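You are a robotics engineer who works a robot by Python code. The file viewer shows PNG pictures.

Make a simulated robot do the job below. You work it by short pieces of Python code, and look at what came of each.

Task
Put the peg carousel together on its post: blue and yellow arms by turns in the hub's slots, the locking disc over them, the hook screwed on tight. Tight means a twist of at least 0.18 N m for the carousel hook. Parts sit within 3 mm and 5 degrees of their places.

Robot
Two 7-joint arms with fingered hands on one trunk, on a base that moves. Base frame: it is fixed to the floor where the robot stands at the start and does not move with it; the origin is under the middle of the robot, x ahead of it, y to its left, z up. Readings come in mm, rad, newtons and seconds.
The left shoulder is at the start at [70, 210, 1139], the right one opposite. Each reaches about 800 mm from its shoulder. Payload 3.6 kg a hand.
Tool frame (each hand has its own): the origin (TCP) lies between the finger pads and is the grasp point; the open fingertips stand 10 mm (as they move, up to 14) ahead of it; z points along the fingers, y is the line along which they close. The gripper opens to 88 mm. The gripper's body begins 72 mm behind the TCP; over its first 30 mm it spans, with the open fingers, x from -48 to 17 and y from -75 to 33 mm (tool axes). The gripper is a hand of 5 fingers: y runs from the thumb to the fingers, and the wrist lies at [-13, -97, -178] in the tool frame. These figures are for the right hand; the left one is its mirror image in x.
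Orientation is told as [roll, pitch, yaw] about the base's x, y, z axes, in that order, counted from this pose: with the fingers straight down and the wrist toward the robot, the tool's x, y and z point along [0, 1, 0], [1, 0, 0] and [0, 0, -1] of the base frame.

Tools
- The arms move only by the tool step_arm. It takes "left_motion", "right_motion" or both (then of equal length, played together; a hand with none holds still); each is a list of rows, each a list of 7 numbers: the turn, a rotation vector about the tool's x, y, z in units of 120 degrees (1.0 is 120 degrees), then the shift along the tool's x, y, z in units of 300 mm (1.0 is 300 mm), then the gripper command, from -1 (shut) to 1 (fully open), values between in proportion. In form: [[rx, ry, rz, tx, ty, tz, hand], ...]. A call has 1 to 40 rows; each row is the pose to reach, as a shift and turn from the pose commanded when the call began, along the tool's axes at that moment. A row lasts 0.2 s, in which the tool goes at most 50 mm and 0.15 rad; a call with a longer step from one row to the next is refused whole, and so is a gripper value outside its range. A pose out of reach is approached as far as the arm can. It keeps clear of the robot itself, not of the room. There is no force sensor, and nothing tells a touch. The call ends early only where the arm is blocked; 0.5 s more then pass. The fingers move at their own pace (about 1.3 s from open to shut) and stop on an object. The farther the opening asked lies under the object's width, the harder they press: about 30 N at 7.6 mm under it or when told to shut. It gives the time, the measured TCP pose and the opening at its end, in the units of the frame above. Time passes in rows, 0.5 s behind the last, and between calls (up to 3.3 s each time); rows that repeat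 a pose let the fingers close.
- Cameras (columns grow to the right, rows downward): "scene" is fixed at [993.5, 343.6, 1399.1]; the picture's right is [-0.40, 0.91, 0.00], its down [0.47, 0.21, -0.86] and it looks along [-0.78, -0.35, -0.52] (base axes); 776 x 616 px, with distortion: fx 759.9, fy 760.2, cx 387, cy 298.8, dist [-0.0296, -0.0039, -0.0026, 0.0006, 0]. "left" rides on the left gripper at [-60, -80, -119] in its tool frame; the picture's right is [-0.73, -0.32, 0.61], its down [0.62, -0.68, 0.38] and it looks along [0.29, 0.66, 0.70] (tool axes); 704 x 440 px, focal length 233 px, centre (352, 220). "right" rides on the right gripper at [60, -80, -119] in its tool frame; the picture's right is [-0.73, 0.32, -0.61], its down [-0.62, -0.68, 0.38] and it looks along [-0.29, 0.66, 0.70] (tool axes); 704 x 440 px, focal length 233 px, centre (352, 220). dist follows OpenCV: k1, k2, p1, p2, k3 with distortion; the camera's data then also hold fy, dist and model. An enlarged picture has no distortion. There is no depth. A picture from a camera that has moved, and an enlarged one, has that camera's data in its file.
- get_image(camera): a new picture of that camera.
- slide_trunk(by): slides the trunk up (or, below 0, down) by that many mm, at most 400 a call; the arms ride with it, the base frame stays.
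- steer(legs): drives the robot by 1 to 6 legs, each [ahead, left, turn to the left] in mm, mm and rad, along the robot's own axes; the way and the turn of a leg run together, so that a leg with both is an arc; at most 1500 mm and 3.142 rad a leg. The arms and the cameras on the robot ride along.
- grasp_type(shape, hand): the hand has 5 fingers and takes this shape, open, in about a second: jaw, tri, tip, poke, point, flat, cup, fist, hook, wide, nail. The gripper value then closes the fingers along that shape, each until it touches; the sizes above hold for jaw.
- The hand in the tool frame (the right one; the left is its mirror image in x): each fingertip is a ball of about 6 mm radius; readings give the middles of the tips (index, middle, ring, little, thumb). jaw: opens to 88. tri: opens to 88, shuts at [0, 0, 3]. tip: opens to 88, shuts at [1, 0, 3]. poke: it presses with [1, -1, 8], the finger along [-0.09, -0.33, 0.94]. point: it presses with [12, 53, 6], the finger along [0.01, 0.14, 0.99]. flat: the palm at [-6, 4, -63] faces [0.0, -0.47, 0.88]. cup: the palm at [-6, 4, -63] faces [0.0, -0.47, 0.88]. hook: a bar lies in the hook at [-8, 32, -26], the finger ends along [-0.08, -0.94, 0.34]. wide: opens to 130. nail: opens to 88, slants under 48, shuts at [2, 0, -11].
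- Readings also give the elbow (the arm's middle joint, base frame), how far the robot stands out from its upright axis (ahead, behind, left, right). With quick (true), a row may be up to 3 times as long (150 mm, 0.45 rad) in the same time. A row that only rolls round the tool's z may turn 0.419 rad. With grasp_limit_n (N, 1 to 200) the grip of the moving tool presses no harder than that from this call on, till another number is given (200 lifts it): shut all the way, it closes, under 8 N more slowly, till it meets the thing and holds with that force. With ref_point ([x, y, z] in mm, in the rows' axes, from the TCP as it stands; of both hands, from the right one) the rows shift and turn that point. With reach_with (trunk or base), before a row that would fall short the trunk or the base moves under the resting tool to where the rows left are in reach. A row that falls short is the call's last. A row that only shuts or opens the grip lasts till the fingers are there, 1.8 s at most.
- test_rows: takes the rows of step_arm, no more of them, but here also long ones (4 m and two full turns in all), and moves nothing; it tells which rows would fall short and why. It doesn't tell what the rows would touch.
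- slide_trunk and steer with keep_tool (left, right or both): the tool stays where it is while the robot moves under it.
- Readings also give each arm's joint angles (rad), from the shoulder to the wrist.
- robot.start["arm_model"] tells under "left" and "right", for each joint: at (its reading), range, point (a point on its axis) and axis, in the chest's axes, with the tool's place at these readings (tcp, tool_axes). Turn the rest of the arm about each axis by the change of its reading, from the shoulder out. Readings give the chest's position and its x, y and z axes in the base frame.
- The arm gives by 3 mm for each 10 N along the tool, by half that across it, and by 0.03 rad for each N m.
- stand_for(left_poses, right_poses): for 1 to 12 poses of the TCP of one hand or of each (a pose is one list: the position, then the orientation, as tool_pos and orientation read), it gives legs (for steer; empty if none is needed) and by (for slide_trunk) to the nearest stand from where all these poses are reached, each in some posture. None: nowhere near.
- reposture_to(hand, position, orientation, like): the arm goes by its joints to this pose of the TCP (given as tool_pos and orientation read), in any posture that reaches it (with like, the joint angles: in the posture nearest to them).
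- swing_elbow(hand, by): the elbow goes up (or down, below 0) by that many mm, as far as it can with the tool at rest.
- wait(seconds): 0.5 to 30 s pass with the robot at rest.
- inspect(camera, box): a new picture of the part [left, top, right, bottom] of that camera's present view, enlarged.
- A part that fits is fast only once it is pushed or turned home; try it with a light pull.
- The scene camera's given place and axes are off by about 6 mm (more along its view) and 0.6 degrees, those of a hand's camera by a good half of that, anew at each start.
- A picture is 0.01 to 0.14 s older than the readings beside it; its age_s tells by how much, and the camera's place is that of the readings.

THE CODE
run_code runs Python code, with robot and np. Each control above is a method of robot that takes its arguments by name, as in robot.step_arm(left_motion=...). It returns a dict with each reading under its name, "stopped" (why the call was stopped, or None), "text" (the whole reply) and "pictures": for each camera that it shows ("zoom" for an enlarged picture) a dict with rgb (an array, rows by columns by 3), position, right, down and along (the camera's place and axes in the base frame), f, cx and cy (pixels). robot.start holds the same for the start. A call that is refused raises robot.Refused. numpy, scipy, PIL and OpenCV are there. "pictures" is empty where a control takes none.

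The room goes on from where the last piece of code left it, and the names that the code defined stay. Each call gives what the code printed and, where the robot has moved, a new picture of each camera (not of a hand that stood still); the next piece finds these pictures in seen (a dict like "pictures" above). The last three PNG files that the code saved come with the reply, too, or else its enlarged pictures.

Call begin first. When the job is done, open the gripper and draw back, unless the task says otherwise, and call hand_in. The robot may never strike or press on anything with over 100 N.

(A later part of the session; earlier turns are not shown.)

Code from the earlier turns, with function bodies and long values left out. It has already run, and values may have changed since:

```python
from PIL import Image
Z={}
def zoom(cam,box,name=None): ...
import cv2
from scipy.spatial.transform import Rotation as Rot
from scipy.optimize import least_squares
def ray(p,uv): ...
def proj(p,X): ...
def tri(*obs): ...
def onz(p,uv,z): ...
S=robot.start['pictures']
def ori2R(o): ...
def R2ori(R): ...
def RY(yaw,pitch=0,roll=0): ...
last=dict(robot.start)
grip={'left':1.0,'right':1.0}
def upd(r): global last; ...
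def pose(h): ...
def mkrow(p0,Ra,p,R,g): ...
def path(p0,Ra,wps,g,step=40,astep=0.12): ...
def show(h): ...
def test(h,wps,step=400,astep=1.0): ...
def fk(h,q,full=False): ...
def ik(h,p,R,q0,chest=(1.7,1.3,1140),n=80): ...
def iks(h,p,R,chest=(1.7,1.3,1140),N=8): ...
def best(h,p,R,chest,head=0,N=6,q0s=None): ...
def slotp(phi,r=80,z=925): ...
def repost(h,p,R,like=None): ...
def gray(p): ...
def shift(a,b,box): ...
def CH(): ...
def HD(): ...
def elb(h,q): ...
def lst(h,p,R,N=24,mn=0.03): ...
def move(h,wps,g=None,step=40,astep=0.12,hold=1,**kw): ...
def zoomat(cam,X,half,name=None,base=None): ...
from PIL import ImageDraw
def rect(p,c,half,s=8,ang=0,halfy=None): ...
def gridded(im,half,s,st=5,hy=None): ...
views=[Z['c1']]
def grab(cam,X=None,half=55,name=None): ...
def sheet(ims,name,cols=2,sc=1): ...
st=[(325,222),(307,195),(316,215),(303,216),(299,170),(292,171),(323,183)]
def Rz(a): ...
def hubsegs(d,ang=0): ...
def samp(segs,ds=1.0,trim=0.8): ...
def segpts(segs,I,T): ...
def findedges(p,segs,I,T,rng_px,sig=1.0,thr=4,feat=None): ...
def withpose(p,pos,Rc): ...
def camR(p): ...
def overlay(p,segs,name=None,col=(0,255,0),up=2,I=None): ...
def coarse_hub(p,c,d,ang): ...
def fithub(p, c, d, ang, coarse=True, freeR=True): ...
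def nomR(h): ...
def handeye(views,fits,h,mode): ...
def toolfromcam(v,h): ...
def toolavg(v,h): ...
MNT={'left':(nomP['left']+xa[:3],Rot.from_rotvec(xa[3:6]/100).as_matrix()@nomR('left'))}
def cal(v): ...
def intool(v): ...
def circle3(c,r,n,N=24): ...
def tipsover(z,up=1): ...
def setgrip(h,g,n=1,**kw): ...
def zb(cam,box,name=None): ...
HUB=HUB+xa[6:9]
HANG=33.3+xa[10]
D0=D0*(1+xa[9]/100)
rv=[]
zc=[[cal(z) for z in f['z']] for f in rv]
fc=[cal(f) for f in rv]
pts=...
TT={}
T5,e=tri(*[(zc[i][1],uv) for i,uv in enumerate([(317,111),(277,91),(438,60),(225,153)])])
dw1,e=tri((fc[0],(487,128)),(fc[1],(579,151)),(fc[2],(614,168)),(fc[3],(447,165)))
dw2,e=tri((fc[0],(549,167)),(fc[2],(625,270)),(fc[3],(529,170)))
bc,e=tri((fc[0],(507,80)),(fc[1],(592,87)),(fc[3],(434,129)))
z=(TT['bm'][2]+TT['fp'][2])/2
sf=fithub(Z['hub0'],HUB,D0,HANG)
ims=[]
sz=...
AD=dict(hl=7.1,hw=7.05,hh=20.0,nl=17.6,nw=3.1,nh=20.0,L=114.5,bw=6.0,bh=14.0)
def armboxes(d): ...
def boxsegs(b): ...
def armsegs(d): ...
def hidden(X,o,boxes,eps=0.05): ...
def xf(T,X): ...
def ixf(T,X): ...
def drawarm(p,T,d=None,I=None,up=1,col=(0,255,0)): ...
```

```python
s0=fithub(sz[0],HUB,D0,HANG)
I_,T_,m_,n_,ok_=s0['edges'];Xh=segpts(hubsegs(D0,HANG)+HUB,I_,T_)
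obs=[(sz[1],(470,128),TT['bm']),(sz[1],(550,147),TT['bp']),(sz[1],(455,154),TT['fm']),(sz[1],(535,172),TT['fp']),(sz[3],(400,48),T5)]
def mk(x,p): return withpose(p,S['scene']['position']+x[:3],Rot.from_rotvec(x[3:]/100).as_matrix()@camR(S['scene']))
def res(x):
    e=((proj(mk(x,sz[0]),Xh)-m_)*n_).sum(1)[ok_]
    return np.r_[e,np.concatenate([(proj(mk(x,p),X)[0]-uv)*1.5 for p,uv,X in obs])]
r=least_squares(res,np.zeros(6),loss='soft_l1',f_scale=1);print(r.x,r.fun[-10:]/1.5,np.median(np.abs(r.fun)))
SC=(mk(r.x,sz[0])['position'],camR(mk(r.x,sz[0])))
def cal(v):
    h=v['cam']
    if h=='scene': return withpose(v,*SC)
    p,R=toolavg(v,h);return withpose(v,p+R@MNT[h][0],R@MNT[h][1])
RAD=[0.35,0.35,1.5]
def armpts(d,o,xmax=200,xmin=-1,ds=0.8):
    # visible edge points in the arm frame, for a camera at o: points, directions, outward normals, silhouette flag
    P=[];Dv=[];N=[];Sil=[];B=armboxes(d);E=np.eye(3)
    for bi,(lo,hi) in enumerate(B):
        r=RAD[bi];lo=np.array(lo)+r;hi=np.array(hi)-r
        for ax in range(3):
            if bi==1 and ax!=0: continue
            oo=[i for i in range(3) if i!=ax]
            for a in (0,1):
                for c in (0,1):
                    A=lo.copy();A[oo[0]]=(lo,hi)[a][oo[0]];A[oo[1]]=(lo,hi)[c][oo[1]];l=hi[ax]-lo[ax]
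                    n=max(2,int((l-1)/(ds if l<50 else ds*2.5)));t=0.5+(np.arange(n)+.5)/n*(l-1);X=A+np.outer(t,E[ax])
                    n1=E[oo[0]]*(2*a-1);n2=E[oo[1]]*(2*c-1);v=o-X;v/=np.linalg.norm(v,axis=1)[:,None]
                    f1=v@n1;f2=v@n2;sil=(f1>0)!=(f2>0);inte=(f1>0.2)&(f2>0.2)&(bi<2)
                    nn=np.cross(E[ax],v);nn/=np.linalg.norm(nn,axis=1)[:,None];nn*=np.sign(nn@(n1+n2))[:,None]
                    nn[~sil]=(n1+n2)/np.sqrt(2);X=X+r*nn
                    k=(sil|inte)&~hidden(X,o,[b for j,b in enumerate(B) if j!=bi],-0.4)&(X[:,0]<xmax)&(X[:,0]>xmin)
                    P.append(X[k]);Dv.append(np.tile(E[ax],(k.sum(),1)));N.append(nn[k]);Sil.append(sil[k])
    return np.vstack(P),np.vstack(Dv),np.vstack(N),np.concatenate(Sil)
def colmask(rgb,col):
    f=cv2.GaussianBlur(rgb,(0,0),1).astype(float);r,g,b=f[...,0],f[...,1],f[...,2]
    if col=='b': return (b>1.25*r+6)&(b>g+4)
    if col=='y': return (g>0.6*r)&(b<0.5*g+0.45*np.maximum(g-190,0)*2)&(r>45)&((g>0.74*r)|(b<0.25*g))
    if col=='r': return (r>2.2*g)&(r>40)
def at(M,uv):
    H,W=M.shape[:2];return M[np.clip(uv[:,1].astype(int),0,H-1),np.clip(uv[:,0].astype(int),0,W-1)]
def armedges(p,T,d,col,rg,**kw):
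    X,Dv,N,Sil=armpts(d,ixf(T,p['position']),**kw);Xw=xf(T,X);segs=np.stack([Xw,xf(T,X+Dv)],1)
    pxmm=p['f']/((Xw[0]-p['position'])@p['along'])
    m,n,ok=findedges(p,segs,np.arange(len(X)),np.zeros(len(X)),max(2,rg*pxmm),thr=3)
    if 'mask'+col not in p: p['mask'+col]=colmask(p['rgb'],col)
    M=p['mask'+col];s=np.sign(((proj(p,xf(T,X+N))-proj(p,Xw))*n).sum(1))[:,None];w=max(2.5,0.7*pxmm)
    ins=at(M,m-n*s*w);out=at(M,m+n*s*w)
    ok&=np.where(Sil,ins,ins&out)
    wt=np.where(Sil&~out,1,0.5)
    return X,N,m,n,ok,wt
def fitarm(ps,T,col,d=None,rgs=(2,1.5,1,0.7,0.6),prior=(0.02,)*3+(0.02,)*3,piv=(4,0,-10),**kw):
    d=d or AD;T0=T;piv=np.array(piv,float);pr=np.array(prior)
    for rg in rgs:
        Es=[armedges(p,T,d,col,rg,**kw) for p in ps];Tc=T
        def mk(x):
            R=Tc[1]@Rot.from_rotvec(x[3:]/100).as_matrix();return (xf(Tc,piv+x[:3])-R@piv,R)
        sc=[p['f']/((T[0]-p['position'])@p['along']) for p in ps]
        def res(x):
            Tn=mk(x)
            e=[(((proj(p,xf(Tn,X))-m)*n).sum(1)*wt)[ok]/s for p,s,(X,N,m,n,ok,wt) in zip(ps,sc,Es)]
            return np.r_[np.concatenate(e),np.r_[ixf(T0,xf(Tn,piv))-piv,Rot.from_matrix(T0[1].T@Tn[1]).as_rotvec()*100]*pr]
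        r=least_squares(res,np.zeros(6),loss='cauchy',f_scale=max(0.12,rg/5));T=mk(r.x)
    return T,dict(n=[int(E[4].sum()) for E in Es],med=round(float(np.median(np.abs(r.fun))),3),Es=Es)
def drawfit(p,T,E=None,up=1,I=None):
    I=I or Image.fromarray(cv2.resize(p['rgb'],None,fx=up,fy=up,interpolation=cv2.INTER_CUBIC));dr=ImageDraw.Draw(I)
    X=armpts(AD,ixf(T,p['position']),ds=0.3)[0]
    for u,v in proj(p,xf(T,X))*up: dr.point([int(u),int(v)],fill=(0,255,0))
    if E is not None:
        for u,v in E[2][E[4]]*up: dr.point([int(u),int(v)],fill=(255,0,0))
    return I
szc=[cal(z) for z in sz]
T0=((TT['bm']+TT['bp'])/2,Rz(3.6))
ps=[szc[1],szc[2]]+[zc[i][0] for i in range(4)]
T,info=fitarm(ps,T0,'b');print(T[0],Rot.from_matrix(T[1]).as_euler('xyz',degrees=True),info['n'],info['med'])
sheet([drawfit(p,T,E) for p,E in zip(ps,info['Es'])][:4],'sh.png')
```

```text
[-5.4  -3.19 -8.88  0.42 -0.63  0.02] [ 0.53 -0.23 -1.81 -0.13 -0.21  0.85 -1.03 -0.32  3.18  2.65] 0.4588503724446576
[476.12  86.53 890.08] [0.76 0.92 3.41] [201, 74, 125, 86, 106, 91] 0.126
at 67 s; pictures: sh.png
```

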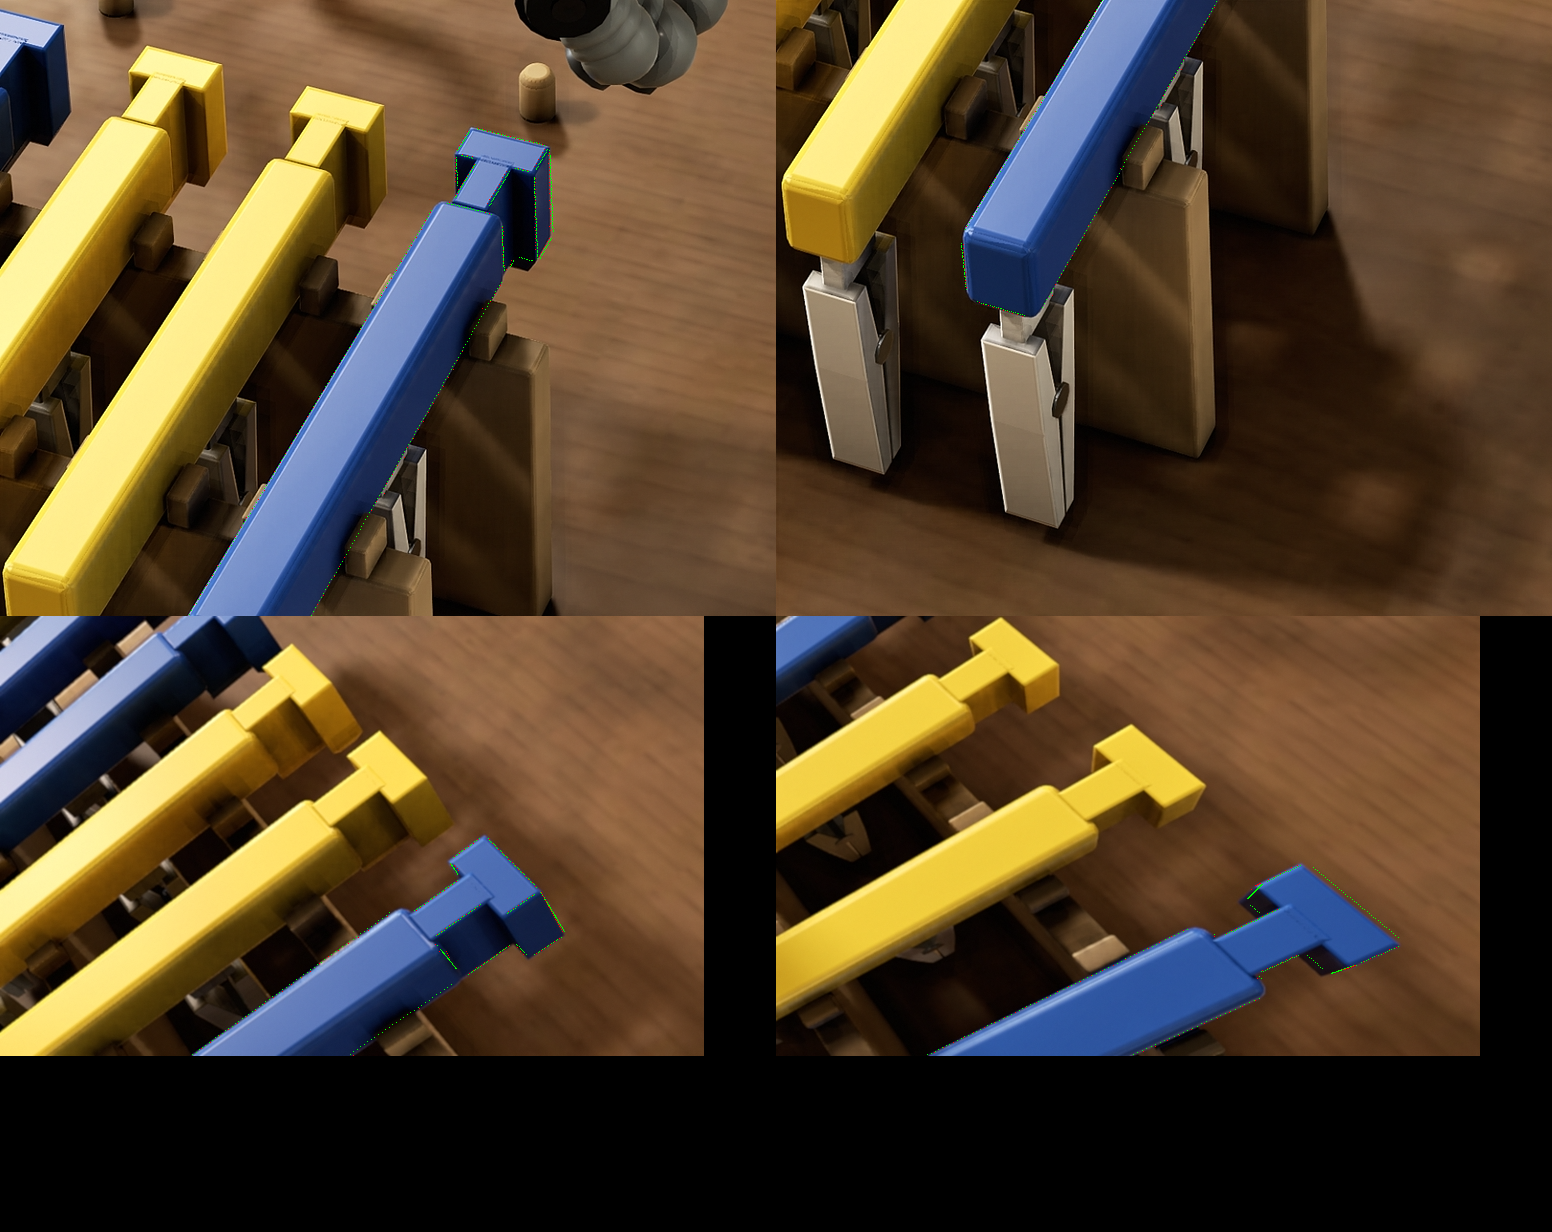

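```python
COL=['b','y','y','b','b','y']
keys=list(AD.keys())
def remap(X,d,dn):
    X=X.copy();b=np.where(X[:,0]<=d['hl']+.01,0,np.where(X[:,0]<d['nl']-.01,1,2))
    X[:,1]*=np.array([dn['hw']/d['hw'],dn['nw']/d['nw'],dn['bw']/d['bw']])[b]
    X[:,2]*=np.array([dn['hh']/d['hh'],dn['nh']/d['nh'],dn['bh']/d['bh']])[b]
    X[:,0]=np.interp(X[:,0],[-1,0,d['hl'],d['nl'],d['L']],[-1,0,dn['hl'],dn['nl'],dn['L']]);return X
groups=[szc[1:]+[cal({**Z['arms0'],'cam':'scene'})]]+[zc[i]+[fc[i]] for i in range(4)]
RT=[(T0[0]+Rz(3.6)@[0,-29.85*k,0],Rz(3.6)) for k in range(6)]
off=np.zeros((5,3))
for rg in (2,1.2,0.8,0.7):
    data=[]
    for gi,g in enumerate(groups):
        for p in g:
            for k in range(6):
                q=withpose(p,p['position']+off[gi],camR(p))
                X,N,m,n,ok,wt=armedges(q,RT[k],AD,COL[k],rg);p['mask'+COL[k]]=q['mask'+COL[k]]
                for j in range(6):
                    if j!=k: ok&=~hidden(ixf(RT[j],xf(RT[k],X)),ixf(RT[j],q['position']),armboxes(AD),-1)
                sc=q['f']/((RT[k][0]-q['position'])@q['along'])
                if ok.sum()>5: data.append((gi,p,k,X[ok],m[ok],n[ok],wt[ok]/max(sc,3)))
    def un(x):
        dn={k:AD[k]+x[i] for i,k in enumerate(keys)};x=x[9:]
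        Ts=[(RT[k][0]+x[4*k:4*k+3],Rz(x[4*k+3])@RT[k][1]) for k in range(6)];return dn,Ts,off+x[24:].reshape(5,3)
    def res(x):
        dn,Ts,of=un(x)
        return np.r_[np.concatenate([((proj(p,xf(Ts[k],remap(X,AD,dn))-of[gi])-m)*n).sum(1)*w for gi,p,k,X,m,n,w in data]),of.ravel()*0.3]
    r=least_squares(res,np.zeros(48),loss='soft_l1',f_scale=0.15,max_nfev=25);AD,RT,off=un(r.x)
    print(rg,{k:round(float(v),2) for k,v in AD.items()},np.median(np.abs(r.fun)))
print(off)
for T in RT: print(T[0],Rot.from_matrix(T[1]).as_euler('xyz',degrees=True))
# slot depth, from the scene zoom
for top,bot in [((304,447),(288,566)),((577,414),(559,531))]:
    A=onz(szc[0],top,HUB[2]);o,d=ray(szc[0],bot);t=((A-o)[:2]@d[:2])/(d[:2]@d[:2]);print('depth',A[2]-(o+t*d)[2])
print('stud top z',tri(*[(cal(v),uv) for v,uv in zip(views,st)]))
```

```text
2 {'hl': 7.23, 'hw': 7.13, 'hh': 20.02, 'nl': 17.26, 'nw': 3.19, 'nh': 20.06, 'L': 114.92, 'bw': 5.91, 'bh': 15.19} 0.09257783328023651
1.2 {'hl': 7.23, 'hw': 7.14, 'hh': 19.98, 'nl': 17.23, 'nw': 3.2, 'nh': 19.94, 'L': 114.9, 'bw': 5.9, 'bh': 15.18} 0.08596972906908203
0.8 {'hl': 7.25, 'hw': 7.14, 'hh': 19.95, 'nl': 17.24, 'nw': 3.2, 'nh': 19.9, 'L': 114.9, 'bw': 5.91, 'bh': 15.18} 0.08455854983103481
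0.7 {'hl': 7.26, 'hw': 7.14, 'hh': 19.92, 'nl': 17.24, 'nw': 3.2, 'nh': 19.87, 'L': 114.9, 'bw': 5.91, 'bh': 15.18} 0.08450285671799737
[[ 0.18 -0.21 -0.32]
 [ 0.34  0.19  0.82]
 [-0.44 -0.06 -0.18]
 [-0.55  0.62  0.26]
 [ 0.28 -0.41 -0.24]]
[476.37  86.35 889.79] [0.   0.   3.67]
[478.27  56.49 889.81] [0.   0.   3.71]
[480.16  26.72 889.93] [0.   0.   3.72]
[482.16  -3.12 889.95] [0.  0.  3.7]
[484.06 -32.86 889.93] [0.   0.   3.65]
[485.9  -62.7  889.95] [0.   0.   3.73]
depth 23.985064413851546
depth 23.537824317682976
stud top z (array([479.11, 251.27, 945.56]), [0.8, 0.6, 0.3, 0.6, 0.3, 0.7, 0.5])
at 67 s; pictures: none, as the robot has not moved
```

```python
def rel(h,dw=(0,0,0),rv=(0,0,0),n=1,hold=1,g=None,piv=None,quiet=False,**kw):
    # shift (base axes, mm) and turn (base axes, degrees, about piv) from the commanded pose
    if g is not None: grip[h]=g
    p0,Ra=pose(h);rows=[]
    for i in range(1,n+1):
        dR=Rot.from_rotvec(np.radians(rv)*i/n).as_matrix();p=p0+np.array(dw,float)*i/n
        if piv is not None: p=p+(dR-np.eye(3))@(p0-piv)
        rows.append(mkrow(p0,Ra,p,dR@Ra,grip[h]))
    r=upd(robot.step_arm(**{h+'_motion':rows+[rows[-1]]*hold},**kw))
    if 'short' in r['text']: print([l for l in r['text'].split('\n') if 'short' in l])
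    if not quiet: show(h)
    return r
def gw(w): return w/44-1
GX=57.0
def graspT(k,up=0): return xf(RT[k],np.array([GX,0,-2.6+up])),RY(3.7-90)
def lookrack(k):
    h='left';f=robot.get_image(camera=h)['pictures'][h];f['cam']=h;f['tool']=pose(h)
    z=zoomat(h,xf(RT[k],np.array([30,0,-8.])),33,base=f);q=cal(z)
    T,info=fitarm([q],RT[k],COL[k],rgs=(2.5,2,1,0.7),prior=(.02,.02,3,30,30,.02))
    pt,Rt=toolavg(z,h);g=xf(T,np.array([GX,0,0]))
    print('arm moved vs map',T[0]-RT[k][0],'grasp pt top minus TCP',g-pt,'yaw diff',np.degrees(np.arctan2(*(Rt.T@T[1][:,0])[[1,0]])),info['n'],info['med'])
    I=drawfit(q,T,info['Es'][0])
    return g-pt,I
upd(robot.grasp_type(shape='tri',hand='left'));grip['left']=1
P,R=graspT(5,60)
move('left',[(P,R)],g=gw(15.5),hold=4)
move('left',[graspT(5,22)],step=15,hold=3)
print(last['left_fingertips'])
d,I=lookrack(5)
zs=cal(zoomat('scene',graspT(5,10)[0],45))
sheet([I,zs['rgb']],'sh.png')
```

```text
left [542.2 -60.  948.4] [ -0.11  -0.34 -85.94] w 13.7 q [ 1.41  0.45 -2.26  1.33 -0.7   0.25  2.05] el [ 441.   225.1 1328. ] t 70.7
left [543.3 -57.6 907.6] [  0.06   0.52 -86.4 ] w 13.6 q [ 1.27  0.42 -2.19  1.18 -0.69  0.29  1.96] el [ 432.4  213.4 1293.8] t 72.0
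  off by [-0.52 -1.39  1.75] 
[[-6.9, 12.7, 4.8], [6.7, 13.9, 4.2], [20.8, -5.8, -46.4], [29.5, -7.3, -51.8], [0.1, -14.5, 3.5]]
arm moved vs map [ 0.25 -1.85 -0.02] grasp pt top minus TCP [ -1.09  -2.85 -18.03] yaw diff -0.4812031652130374 [143] 0.044
at 72 s; pictures: scene, left, sh.png
```

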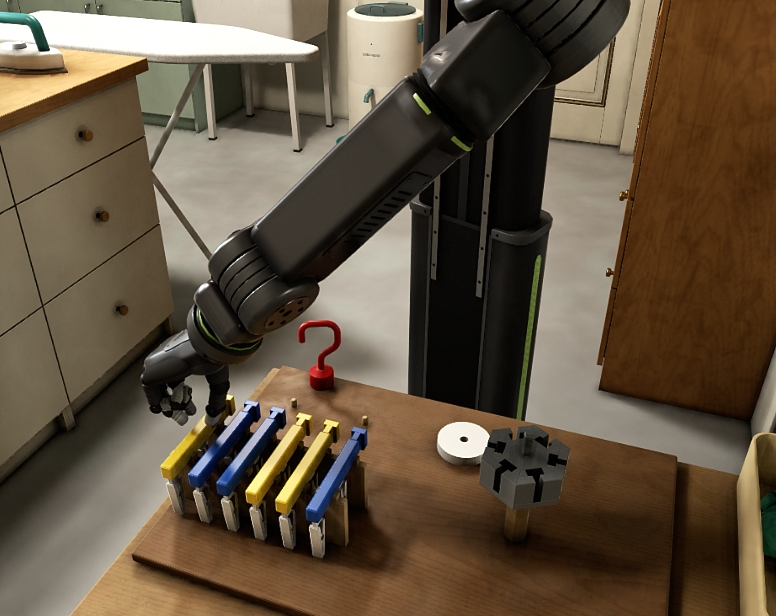

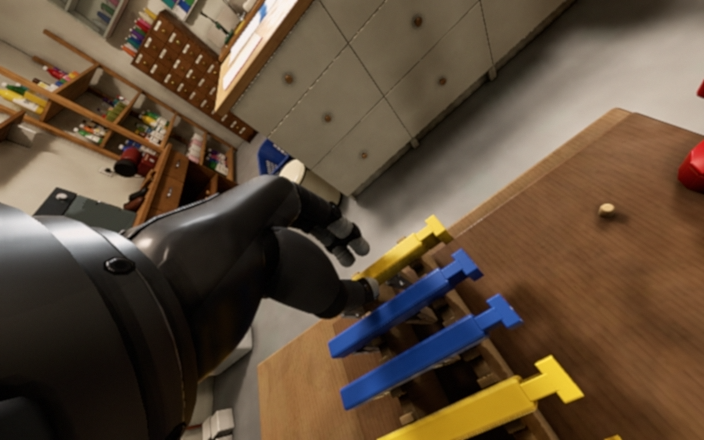

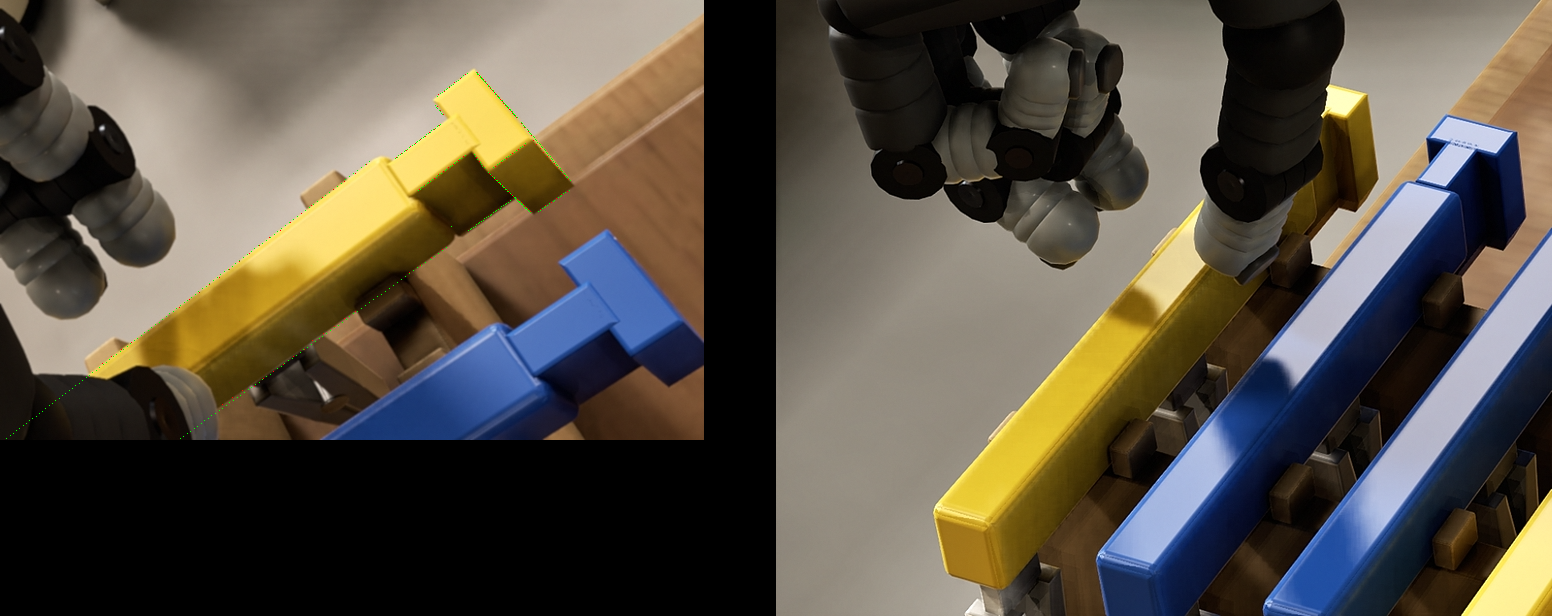

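```python
inrack=[0,1,2,3,4,5];placed={}
def greymask(p):
    if 'grey' not in p:
        f=cv2.GaussianBlur(p['rgb'],(0,0),1).astype(float);mx=f.max(2);mn=f.min(2);p['grey']=((mx-mn)<0.22*mx+3)&(mx>38)
    return p['grey']
def hubedges(p,rg,occl=()):
    segs=hubsegs(D0,HANG)+HUB;I,T=samp(segs);X=segpts(segs,I,T);pxmm=p['f']/((HUB-p['position'])@p['along'])
    m,n,ok=findedges(p,segs,I,T,max(2,rg*pxmm));G=greymask(p);w=max(2.5,0.8*pxmm)
    ok&=at(G,m+n*w)|at(G,m-n*w)
    ok&=~hidden(X,p['position'],[(HUB+[-4.5,-4.5,0],HUB+[4.5,4.5,25])])
    for Ta in occl: ok&=~hidden(ixf(Ta,X),ixf(Ta,p['position']),armboxes(AD),-1.0)
    return X,m,n,ok,np.full(len(X),1/pxmm)
def localize(zs,h,arms=(),hub=False,occl=(),rgs=(2.5,1.5,1,0.7,0.6),start=None):
    # true tool pose from static things seen in the zooms zs of hand camera h
    pt0,Rt0=toolavg(zs[0],h);pt,Rt=start or (pt0,Rt0)
    def cams(pt,Rt): return [withpose(z,pt+Rt@MNT[h][0],Rt@MNT[h][1]) for z in zs]
    for z in zs:
        greymask(z)
        for c in 'by':
            if 'mask'+c not in z: z['mask'+c]=colmask(z['rgb'],c)
    for rg in rgs:
        data=[]
        for i,q in enumerate(cams(pt,Rt)):
            for j,(Ta,col) in enumerate(arms):
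                X,N,m,n,ok,wt=armedges(q,Ta,AD,col,rg);Xw=xf(Ta,X)
                for Tb in [a[0] for jj,a in enumerate(arms) if jj!=j]+list(occl): ok&=~hidden(ixf(Tb,Xw),ixf(Tb,q['position']),armboxes(AD),-1)
                sc=q['f']/((Ta[0]-q['position'])@q['along'])
                if ok.sum()>5: data.append((i,Xw[ok],m[ok],n[ok],wt[ok]/max(sc,3)))
            if hub:
                X,m,n,ok,wt=hubedges(q,rg,list(occl)+[a[0] for a in arms])
                if ok.sum()>5: data.append((i,X[ok],m[ok],n[ok],wt[ok]))
        def mk(x): return pt+x[:3],Rot.from_rotvec(x[3:]/100).as_matrix()@Rt
        def res(x):
            p,R=mk(x);cs=cams(p,R)
            e=np.concatenate([((proj(cs[i],X)-m)*n).sum(1)*w for i,X,m,n,w in data]);s=max(0.12,rg/5)
            return np.r_[np.sign(e)*s*np.sqrt(np.log1p((e/s)**2)),(p-pt0)*0.25,Rot.from_matrix(R@Rt0.T).as_rotvec()*150]
        r=least_squares(res,np.zeros(6));pt,Rt=mk(r.x)
    info=dict(n=len(r.fun)-6,med=round(float(np.median(np.abs(r.fun))),3),dp=pt-pt0,dr=np.degrees(Rot.from_matrix(Rt@Rt0.T).as_rotvec()))
    return (pt,Rt),cams(pt,Rt),info
def full(h):
    f=robot.get_image(camera=h)['pictures'][h];f['cam']=h
    if h!='scene': f['tool']=pose(h)
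    return f
def lookrack(k):
    h='left';f=full(h)
    zs=[zoomat(h,xf(RT[k],np.array([30,0,-8.])),33,base=f)]
    if k>0: zs.append(zoomat(h,xf(RT[max(k-2,0)],np.array([50,15 if k==1 else 0,-8.])),70,base=f))
    Tt,cs,info=localize(zs,h,[(RT[j],COL[j]) for j in inrack]);print(info)
    g=xf(RT[k],np.array([GX,0,0]));rv=np.degrees(Rot.from_matrix(RY(3.7-90)@Tt[1].T).as_rotvec())
    print('grasp top minus TCP',g-Tt[0],'turn needed',rv)
    q=cal(zoomat('scene',graspT(k,10)[0],45));I=None
    for t in xf(Tt,np.array(last['left_fingertips'])[[0,1,4]]): I=overlay(q,circle3(t,6,t-q['position']),up=1,I=I)
    ims=[I]
    for c in cs:
        I=None
        for j in inrack: I=drawfit(c,RT[j],I=I)
        ims.append(I)
    sheet(ims,'sh.png')
    return g-Tt[0],rv
d,rv_=lookrack(5)
```

```text
{'n': 919, 'med': 0.075, 'dp': array([-0.2 ,  2.12,  0.5 ]), 'dr': array([-0.07, -0.02,  0.01])}
grasp top minus TCP [ -1.12  -3.39 -18.5 ] turn needed [-0.43  0.07  0.15]
at 72 s; pictures: sh.png
```

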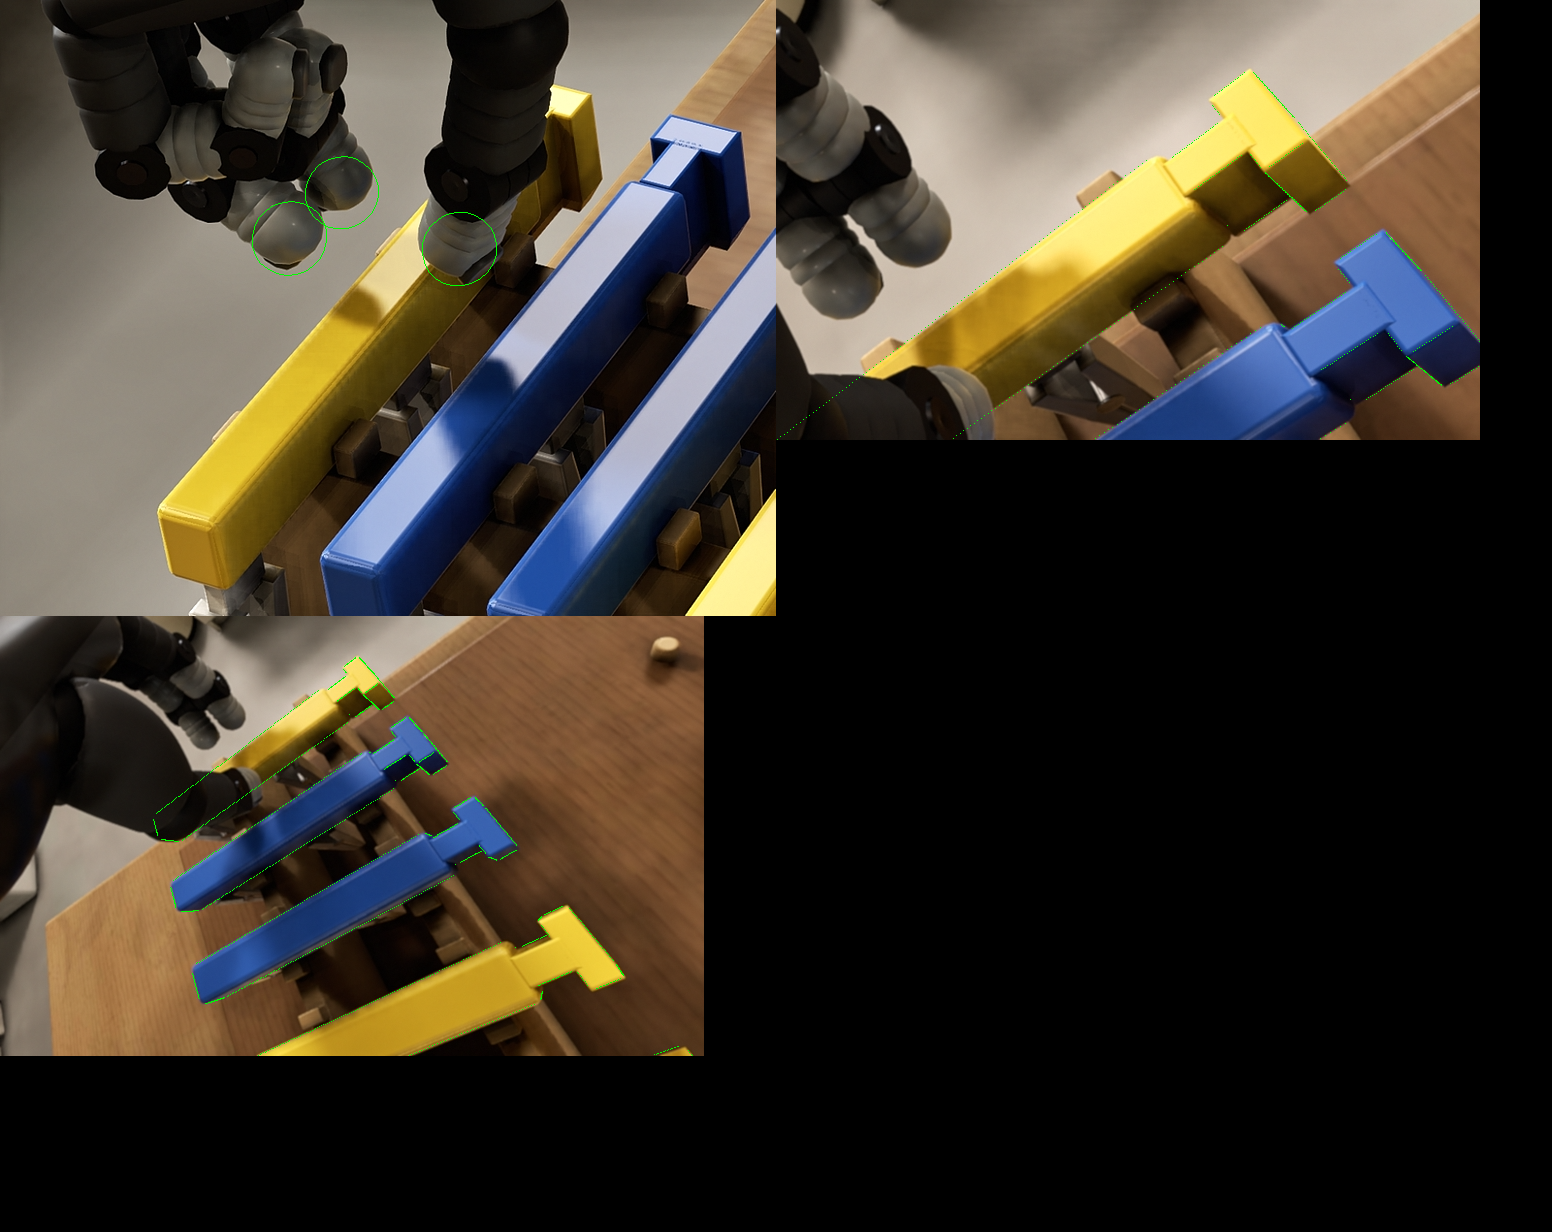

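```python
rel('left',(d[0],d[1]-0.2,0),rv_,hold=1)
rel('left',(0,0,-10),n=3,hold=2)
print(last['left_fingertips'])
d,rv_=lookrack(5)
```

```text
left [545.  -60.8 910. ] [  0.17   0.11 -86.4 ] w 13.6 q [ 1.26  0.41 -2.18  1.18 -0.69  0.29  1.95] el [ 430.   213.9 1291.3] t 72.6
left [543.3 -60.4 898.7] [  0.17   0.11 -86.4 ] w 13.6 q [ 1.23  0.4  -2.15  1.14 -0.69  0.3   1.93] el [ 425.6  207.5 1280.6] t 73.6
[[-6.9, 12.7, 4.8], [6.7, 13.9, 4.2], [20.8, -5.8, -46.4], [29.5, -7.3, -51.8], [0.1, -14.5, 3.5]]
{'n': 873, 'med': 0.078, 'dp': array([-0.28,  1.29,  0.56]), 'dr': array([-0.08, -0.1 , -0.01])}
grasp top minus TCP [-0.56  0.83 -9.27] turn needed [-0.07  0.27  0.15]
at 74 s; pictures: scene, left, sh.png
```

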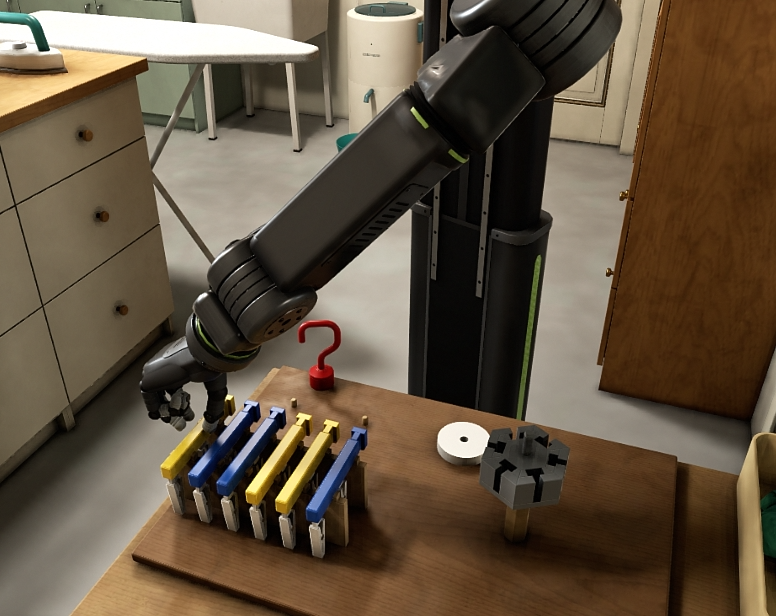

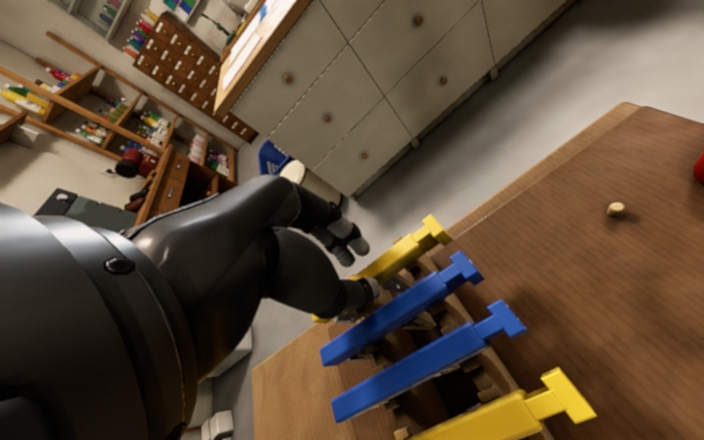

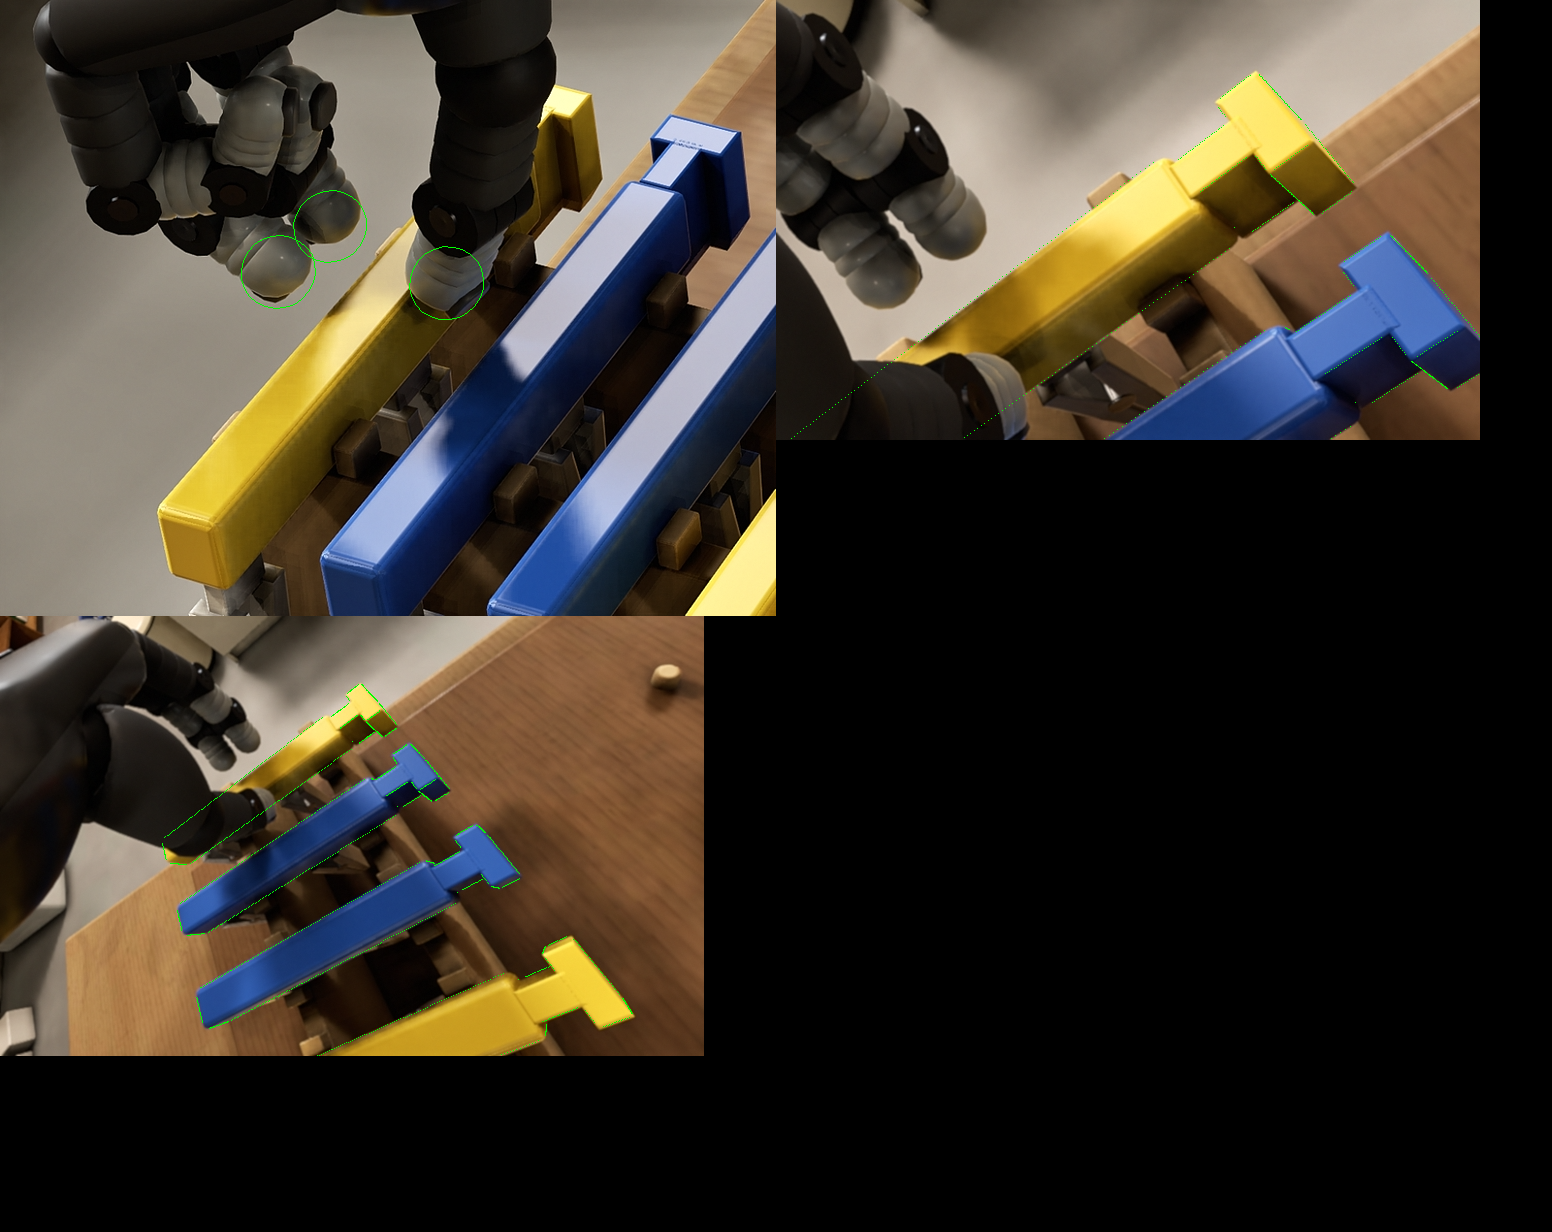

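```python
rel('left',(0,0.5,-12.4),n=5,hold=2)
print(last['left_fingertips'])
d,rv_=lookrack(5)
```

```text
left [543.2 -59.8 888.3] [  0.17   0.11 -86.52] w 13.6 q [ 1.18  0.39 -2.12  1.09 -0.68  0.32  1.89] el [ 422.8  208.8 1269.9] t 75.1
[[-6.9, 12.7, 4.8], [6.7, 13.9, 4.2], [20.8, -5.8, -46.4], [29.5, -7.3, -51.8], [0.1, -14.5, 3.5]]
{'n': 851, 'med': 0.075, 'dp': array([-0.31,  1.09, -0.64]), 'dr': array([-0.07, -0.15,  0.02])}
grasp top minus TCP [-0.23 -0.21  3.26] turn needed [-0.06  0.36  0.17]
at 75 s; pictures: scene, left, sh.png
```

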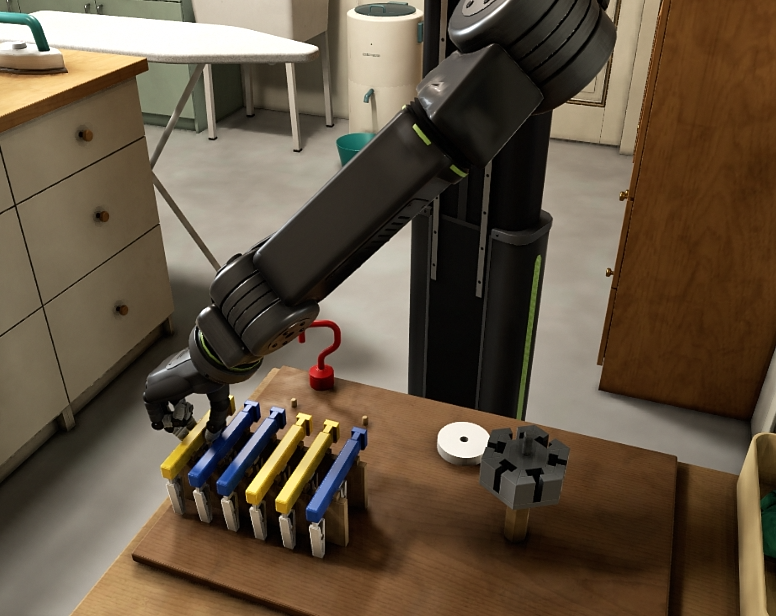

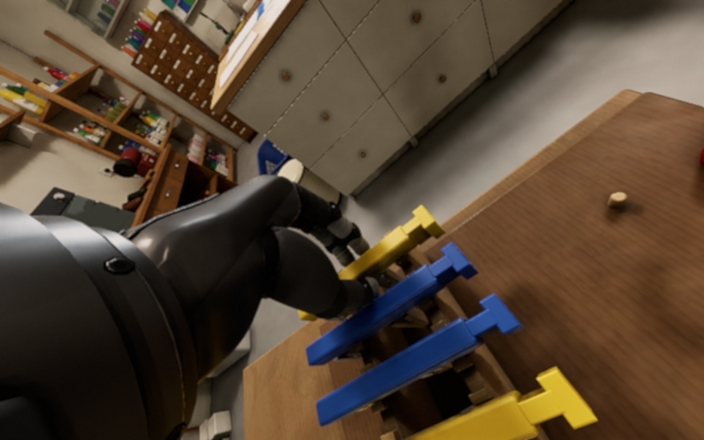

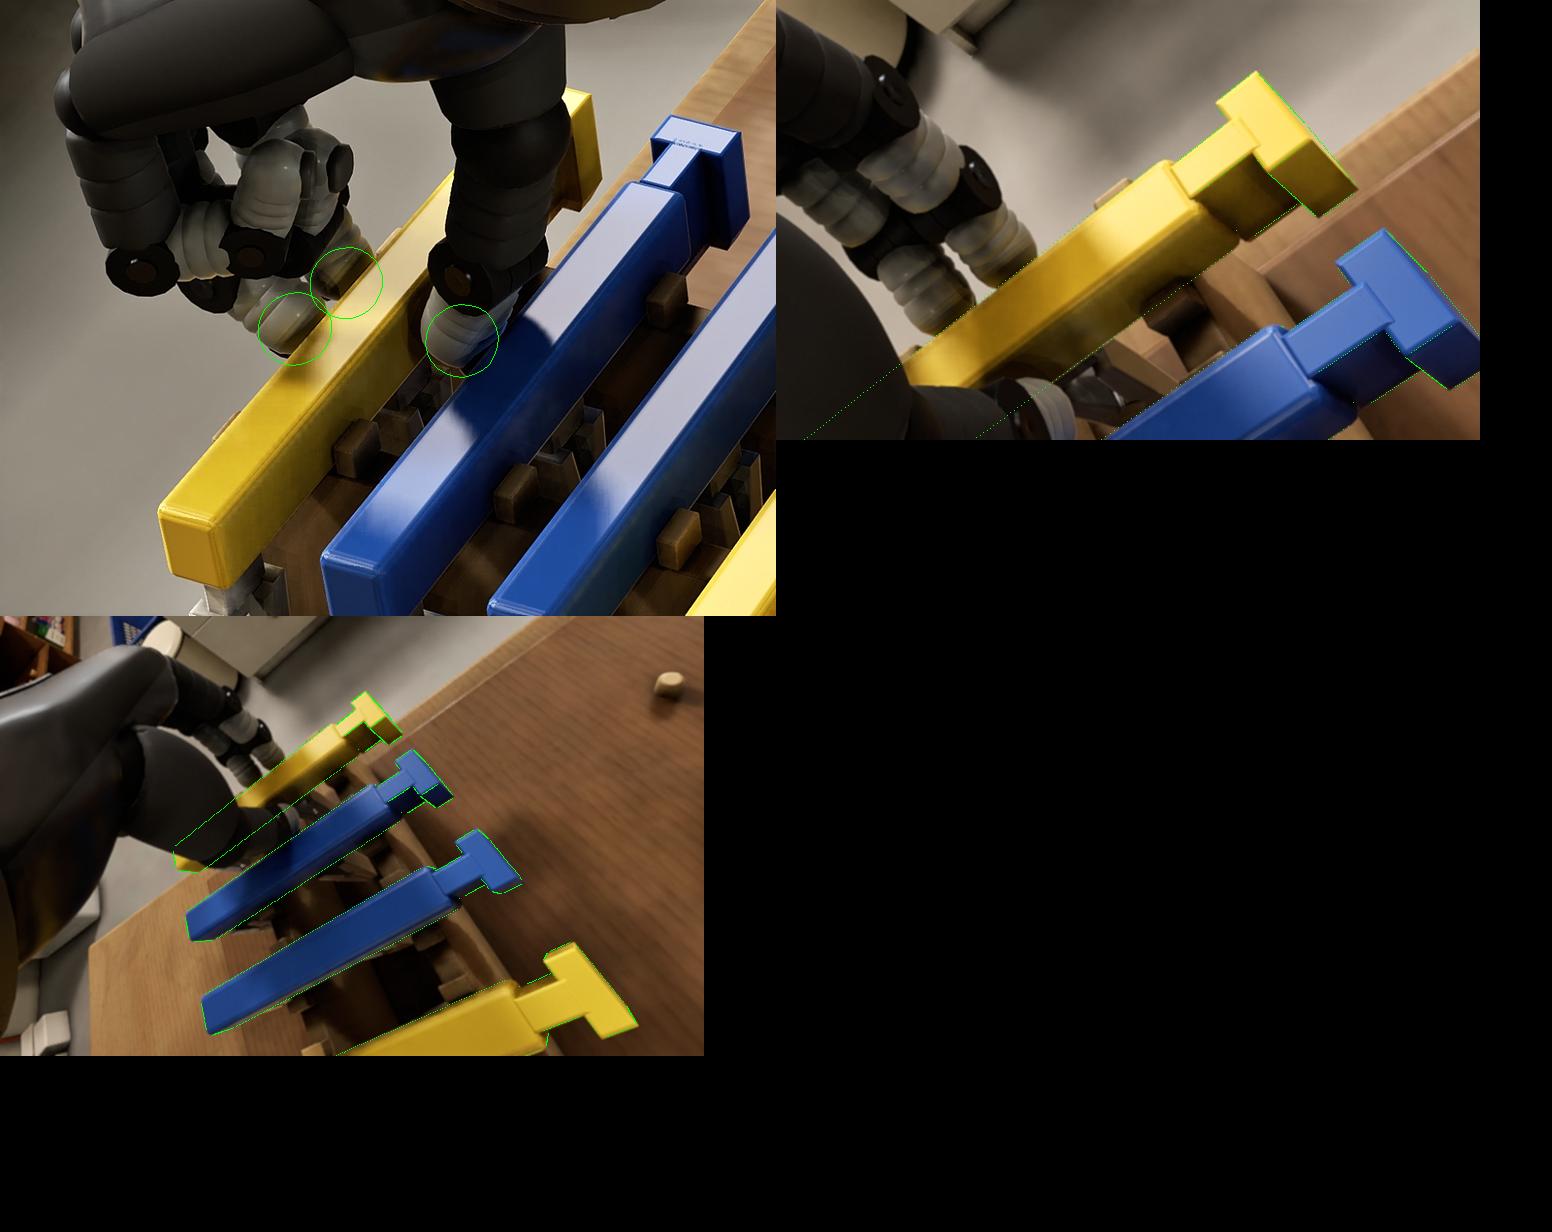

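```python
setgrip('left',-1,4,grasp_limit_n=15)
rel('left',(0,0,12),n=4,hold=2)
def inhand_guess(): 
    R=RY(-90).T;return (R@np.array([-GX,0,3.2]),R)
def comp(A,B): return (xf(A,B[0]),A[1]@B[1])
def inv(A): return (-A[1].T@A[0],A[1].T)
def eul(R): return Rot.from_matrix(R).as_euler('xyz',degrees=True)
def heldatrack(k,Th):
    h='left';f=full(h);Tg=comp(pose(h),Th)
    zs=[zoomat(h,xf(Tg,np.array([30,0,-8.])),33,base=f)]
    if inrack: zs.append(zoomat(h,xf(RT[max(k-2,0)],np.array([50,0,-8.])),70,base=f))
    if inrack:
        Tt,cs,info=localize(zs,h,[(RT[j],COL[j]) for j in inrack],occl=[Tg]);print(info)
    else: Tt=toolavg(zs[0],h);cs=[cal(zs[0])]
    Tg=comp(Tt,Th);q=cal(zoomat('scene',xf(Tg,np.array([57,0,-10.])),55))
    T,info=fitarm([cs[0],q],Tg,COL[k],rgs=(3,2,1.5,1,0.7,0.6));Th2=comp(inv(Tt),T);D=comp(inv(inhand_guess()),Th2)
    print('in hand vs nominal',D[0],eul(D[1]),info['n'],info['med'],'width',last['left_gripper_width'])
    sheet([drawfit(p,T,E) for p,E in zip([cs[0],q],info['Es'])],'sh.png');return Th2
inrack.remove(5)
Th=heldatrack(5,inhand_guess())
```

```text
left [543.3 -59.9 888.4] [  0.17   0.11 -86.4 ] w 5.6 q [ 1.18  0.39 -2.12  1.09 -0.68  0.32  1.89] el [ 422.8  208.8 1269.9] t 76.9
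  tips [[-8.3, 8.8, 4.4], [8.5, 8.2, 2.6], [20.8, -6.1, -53.4], [30.1, -6.5, -56.3], [-0.2, -10.5, 2.3]]
left [543.6 -60.9 898.3] [  0.17   0.11 -86.4 ] w 5.6 q [ 1.23  0.4  -2.16  1.14 -0.68  0.3   1.92] el [ 427.8  210.  1279.3] t 78.2
{'n': 553, 'med': 0.085, 'dp': array([-0.15,  1.17,  0.05]), 'dr': array([-0.02, -0.11,  0.  ])}
in hand vs nominal [-0.49  1.49  1.42] [ 1.56 -0.33 -0.99] [150, 134] 0.054 width 5.6
at 78 s; pictures: scene, left, sh.png
```

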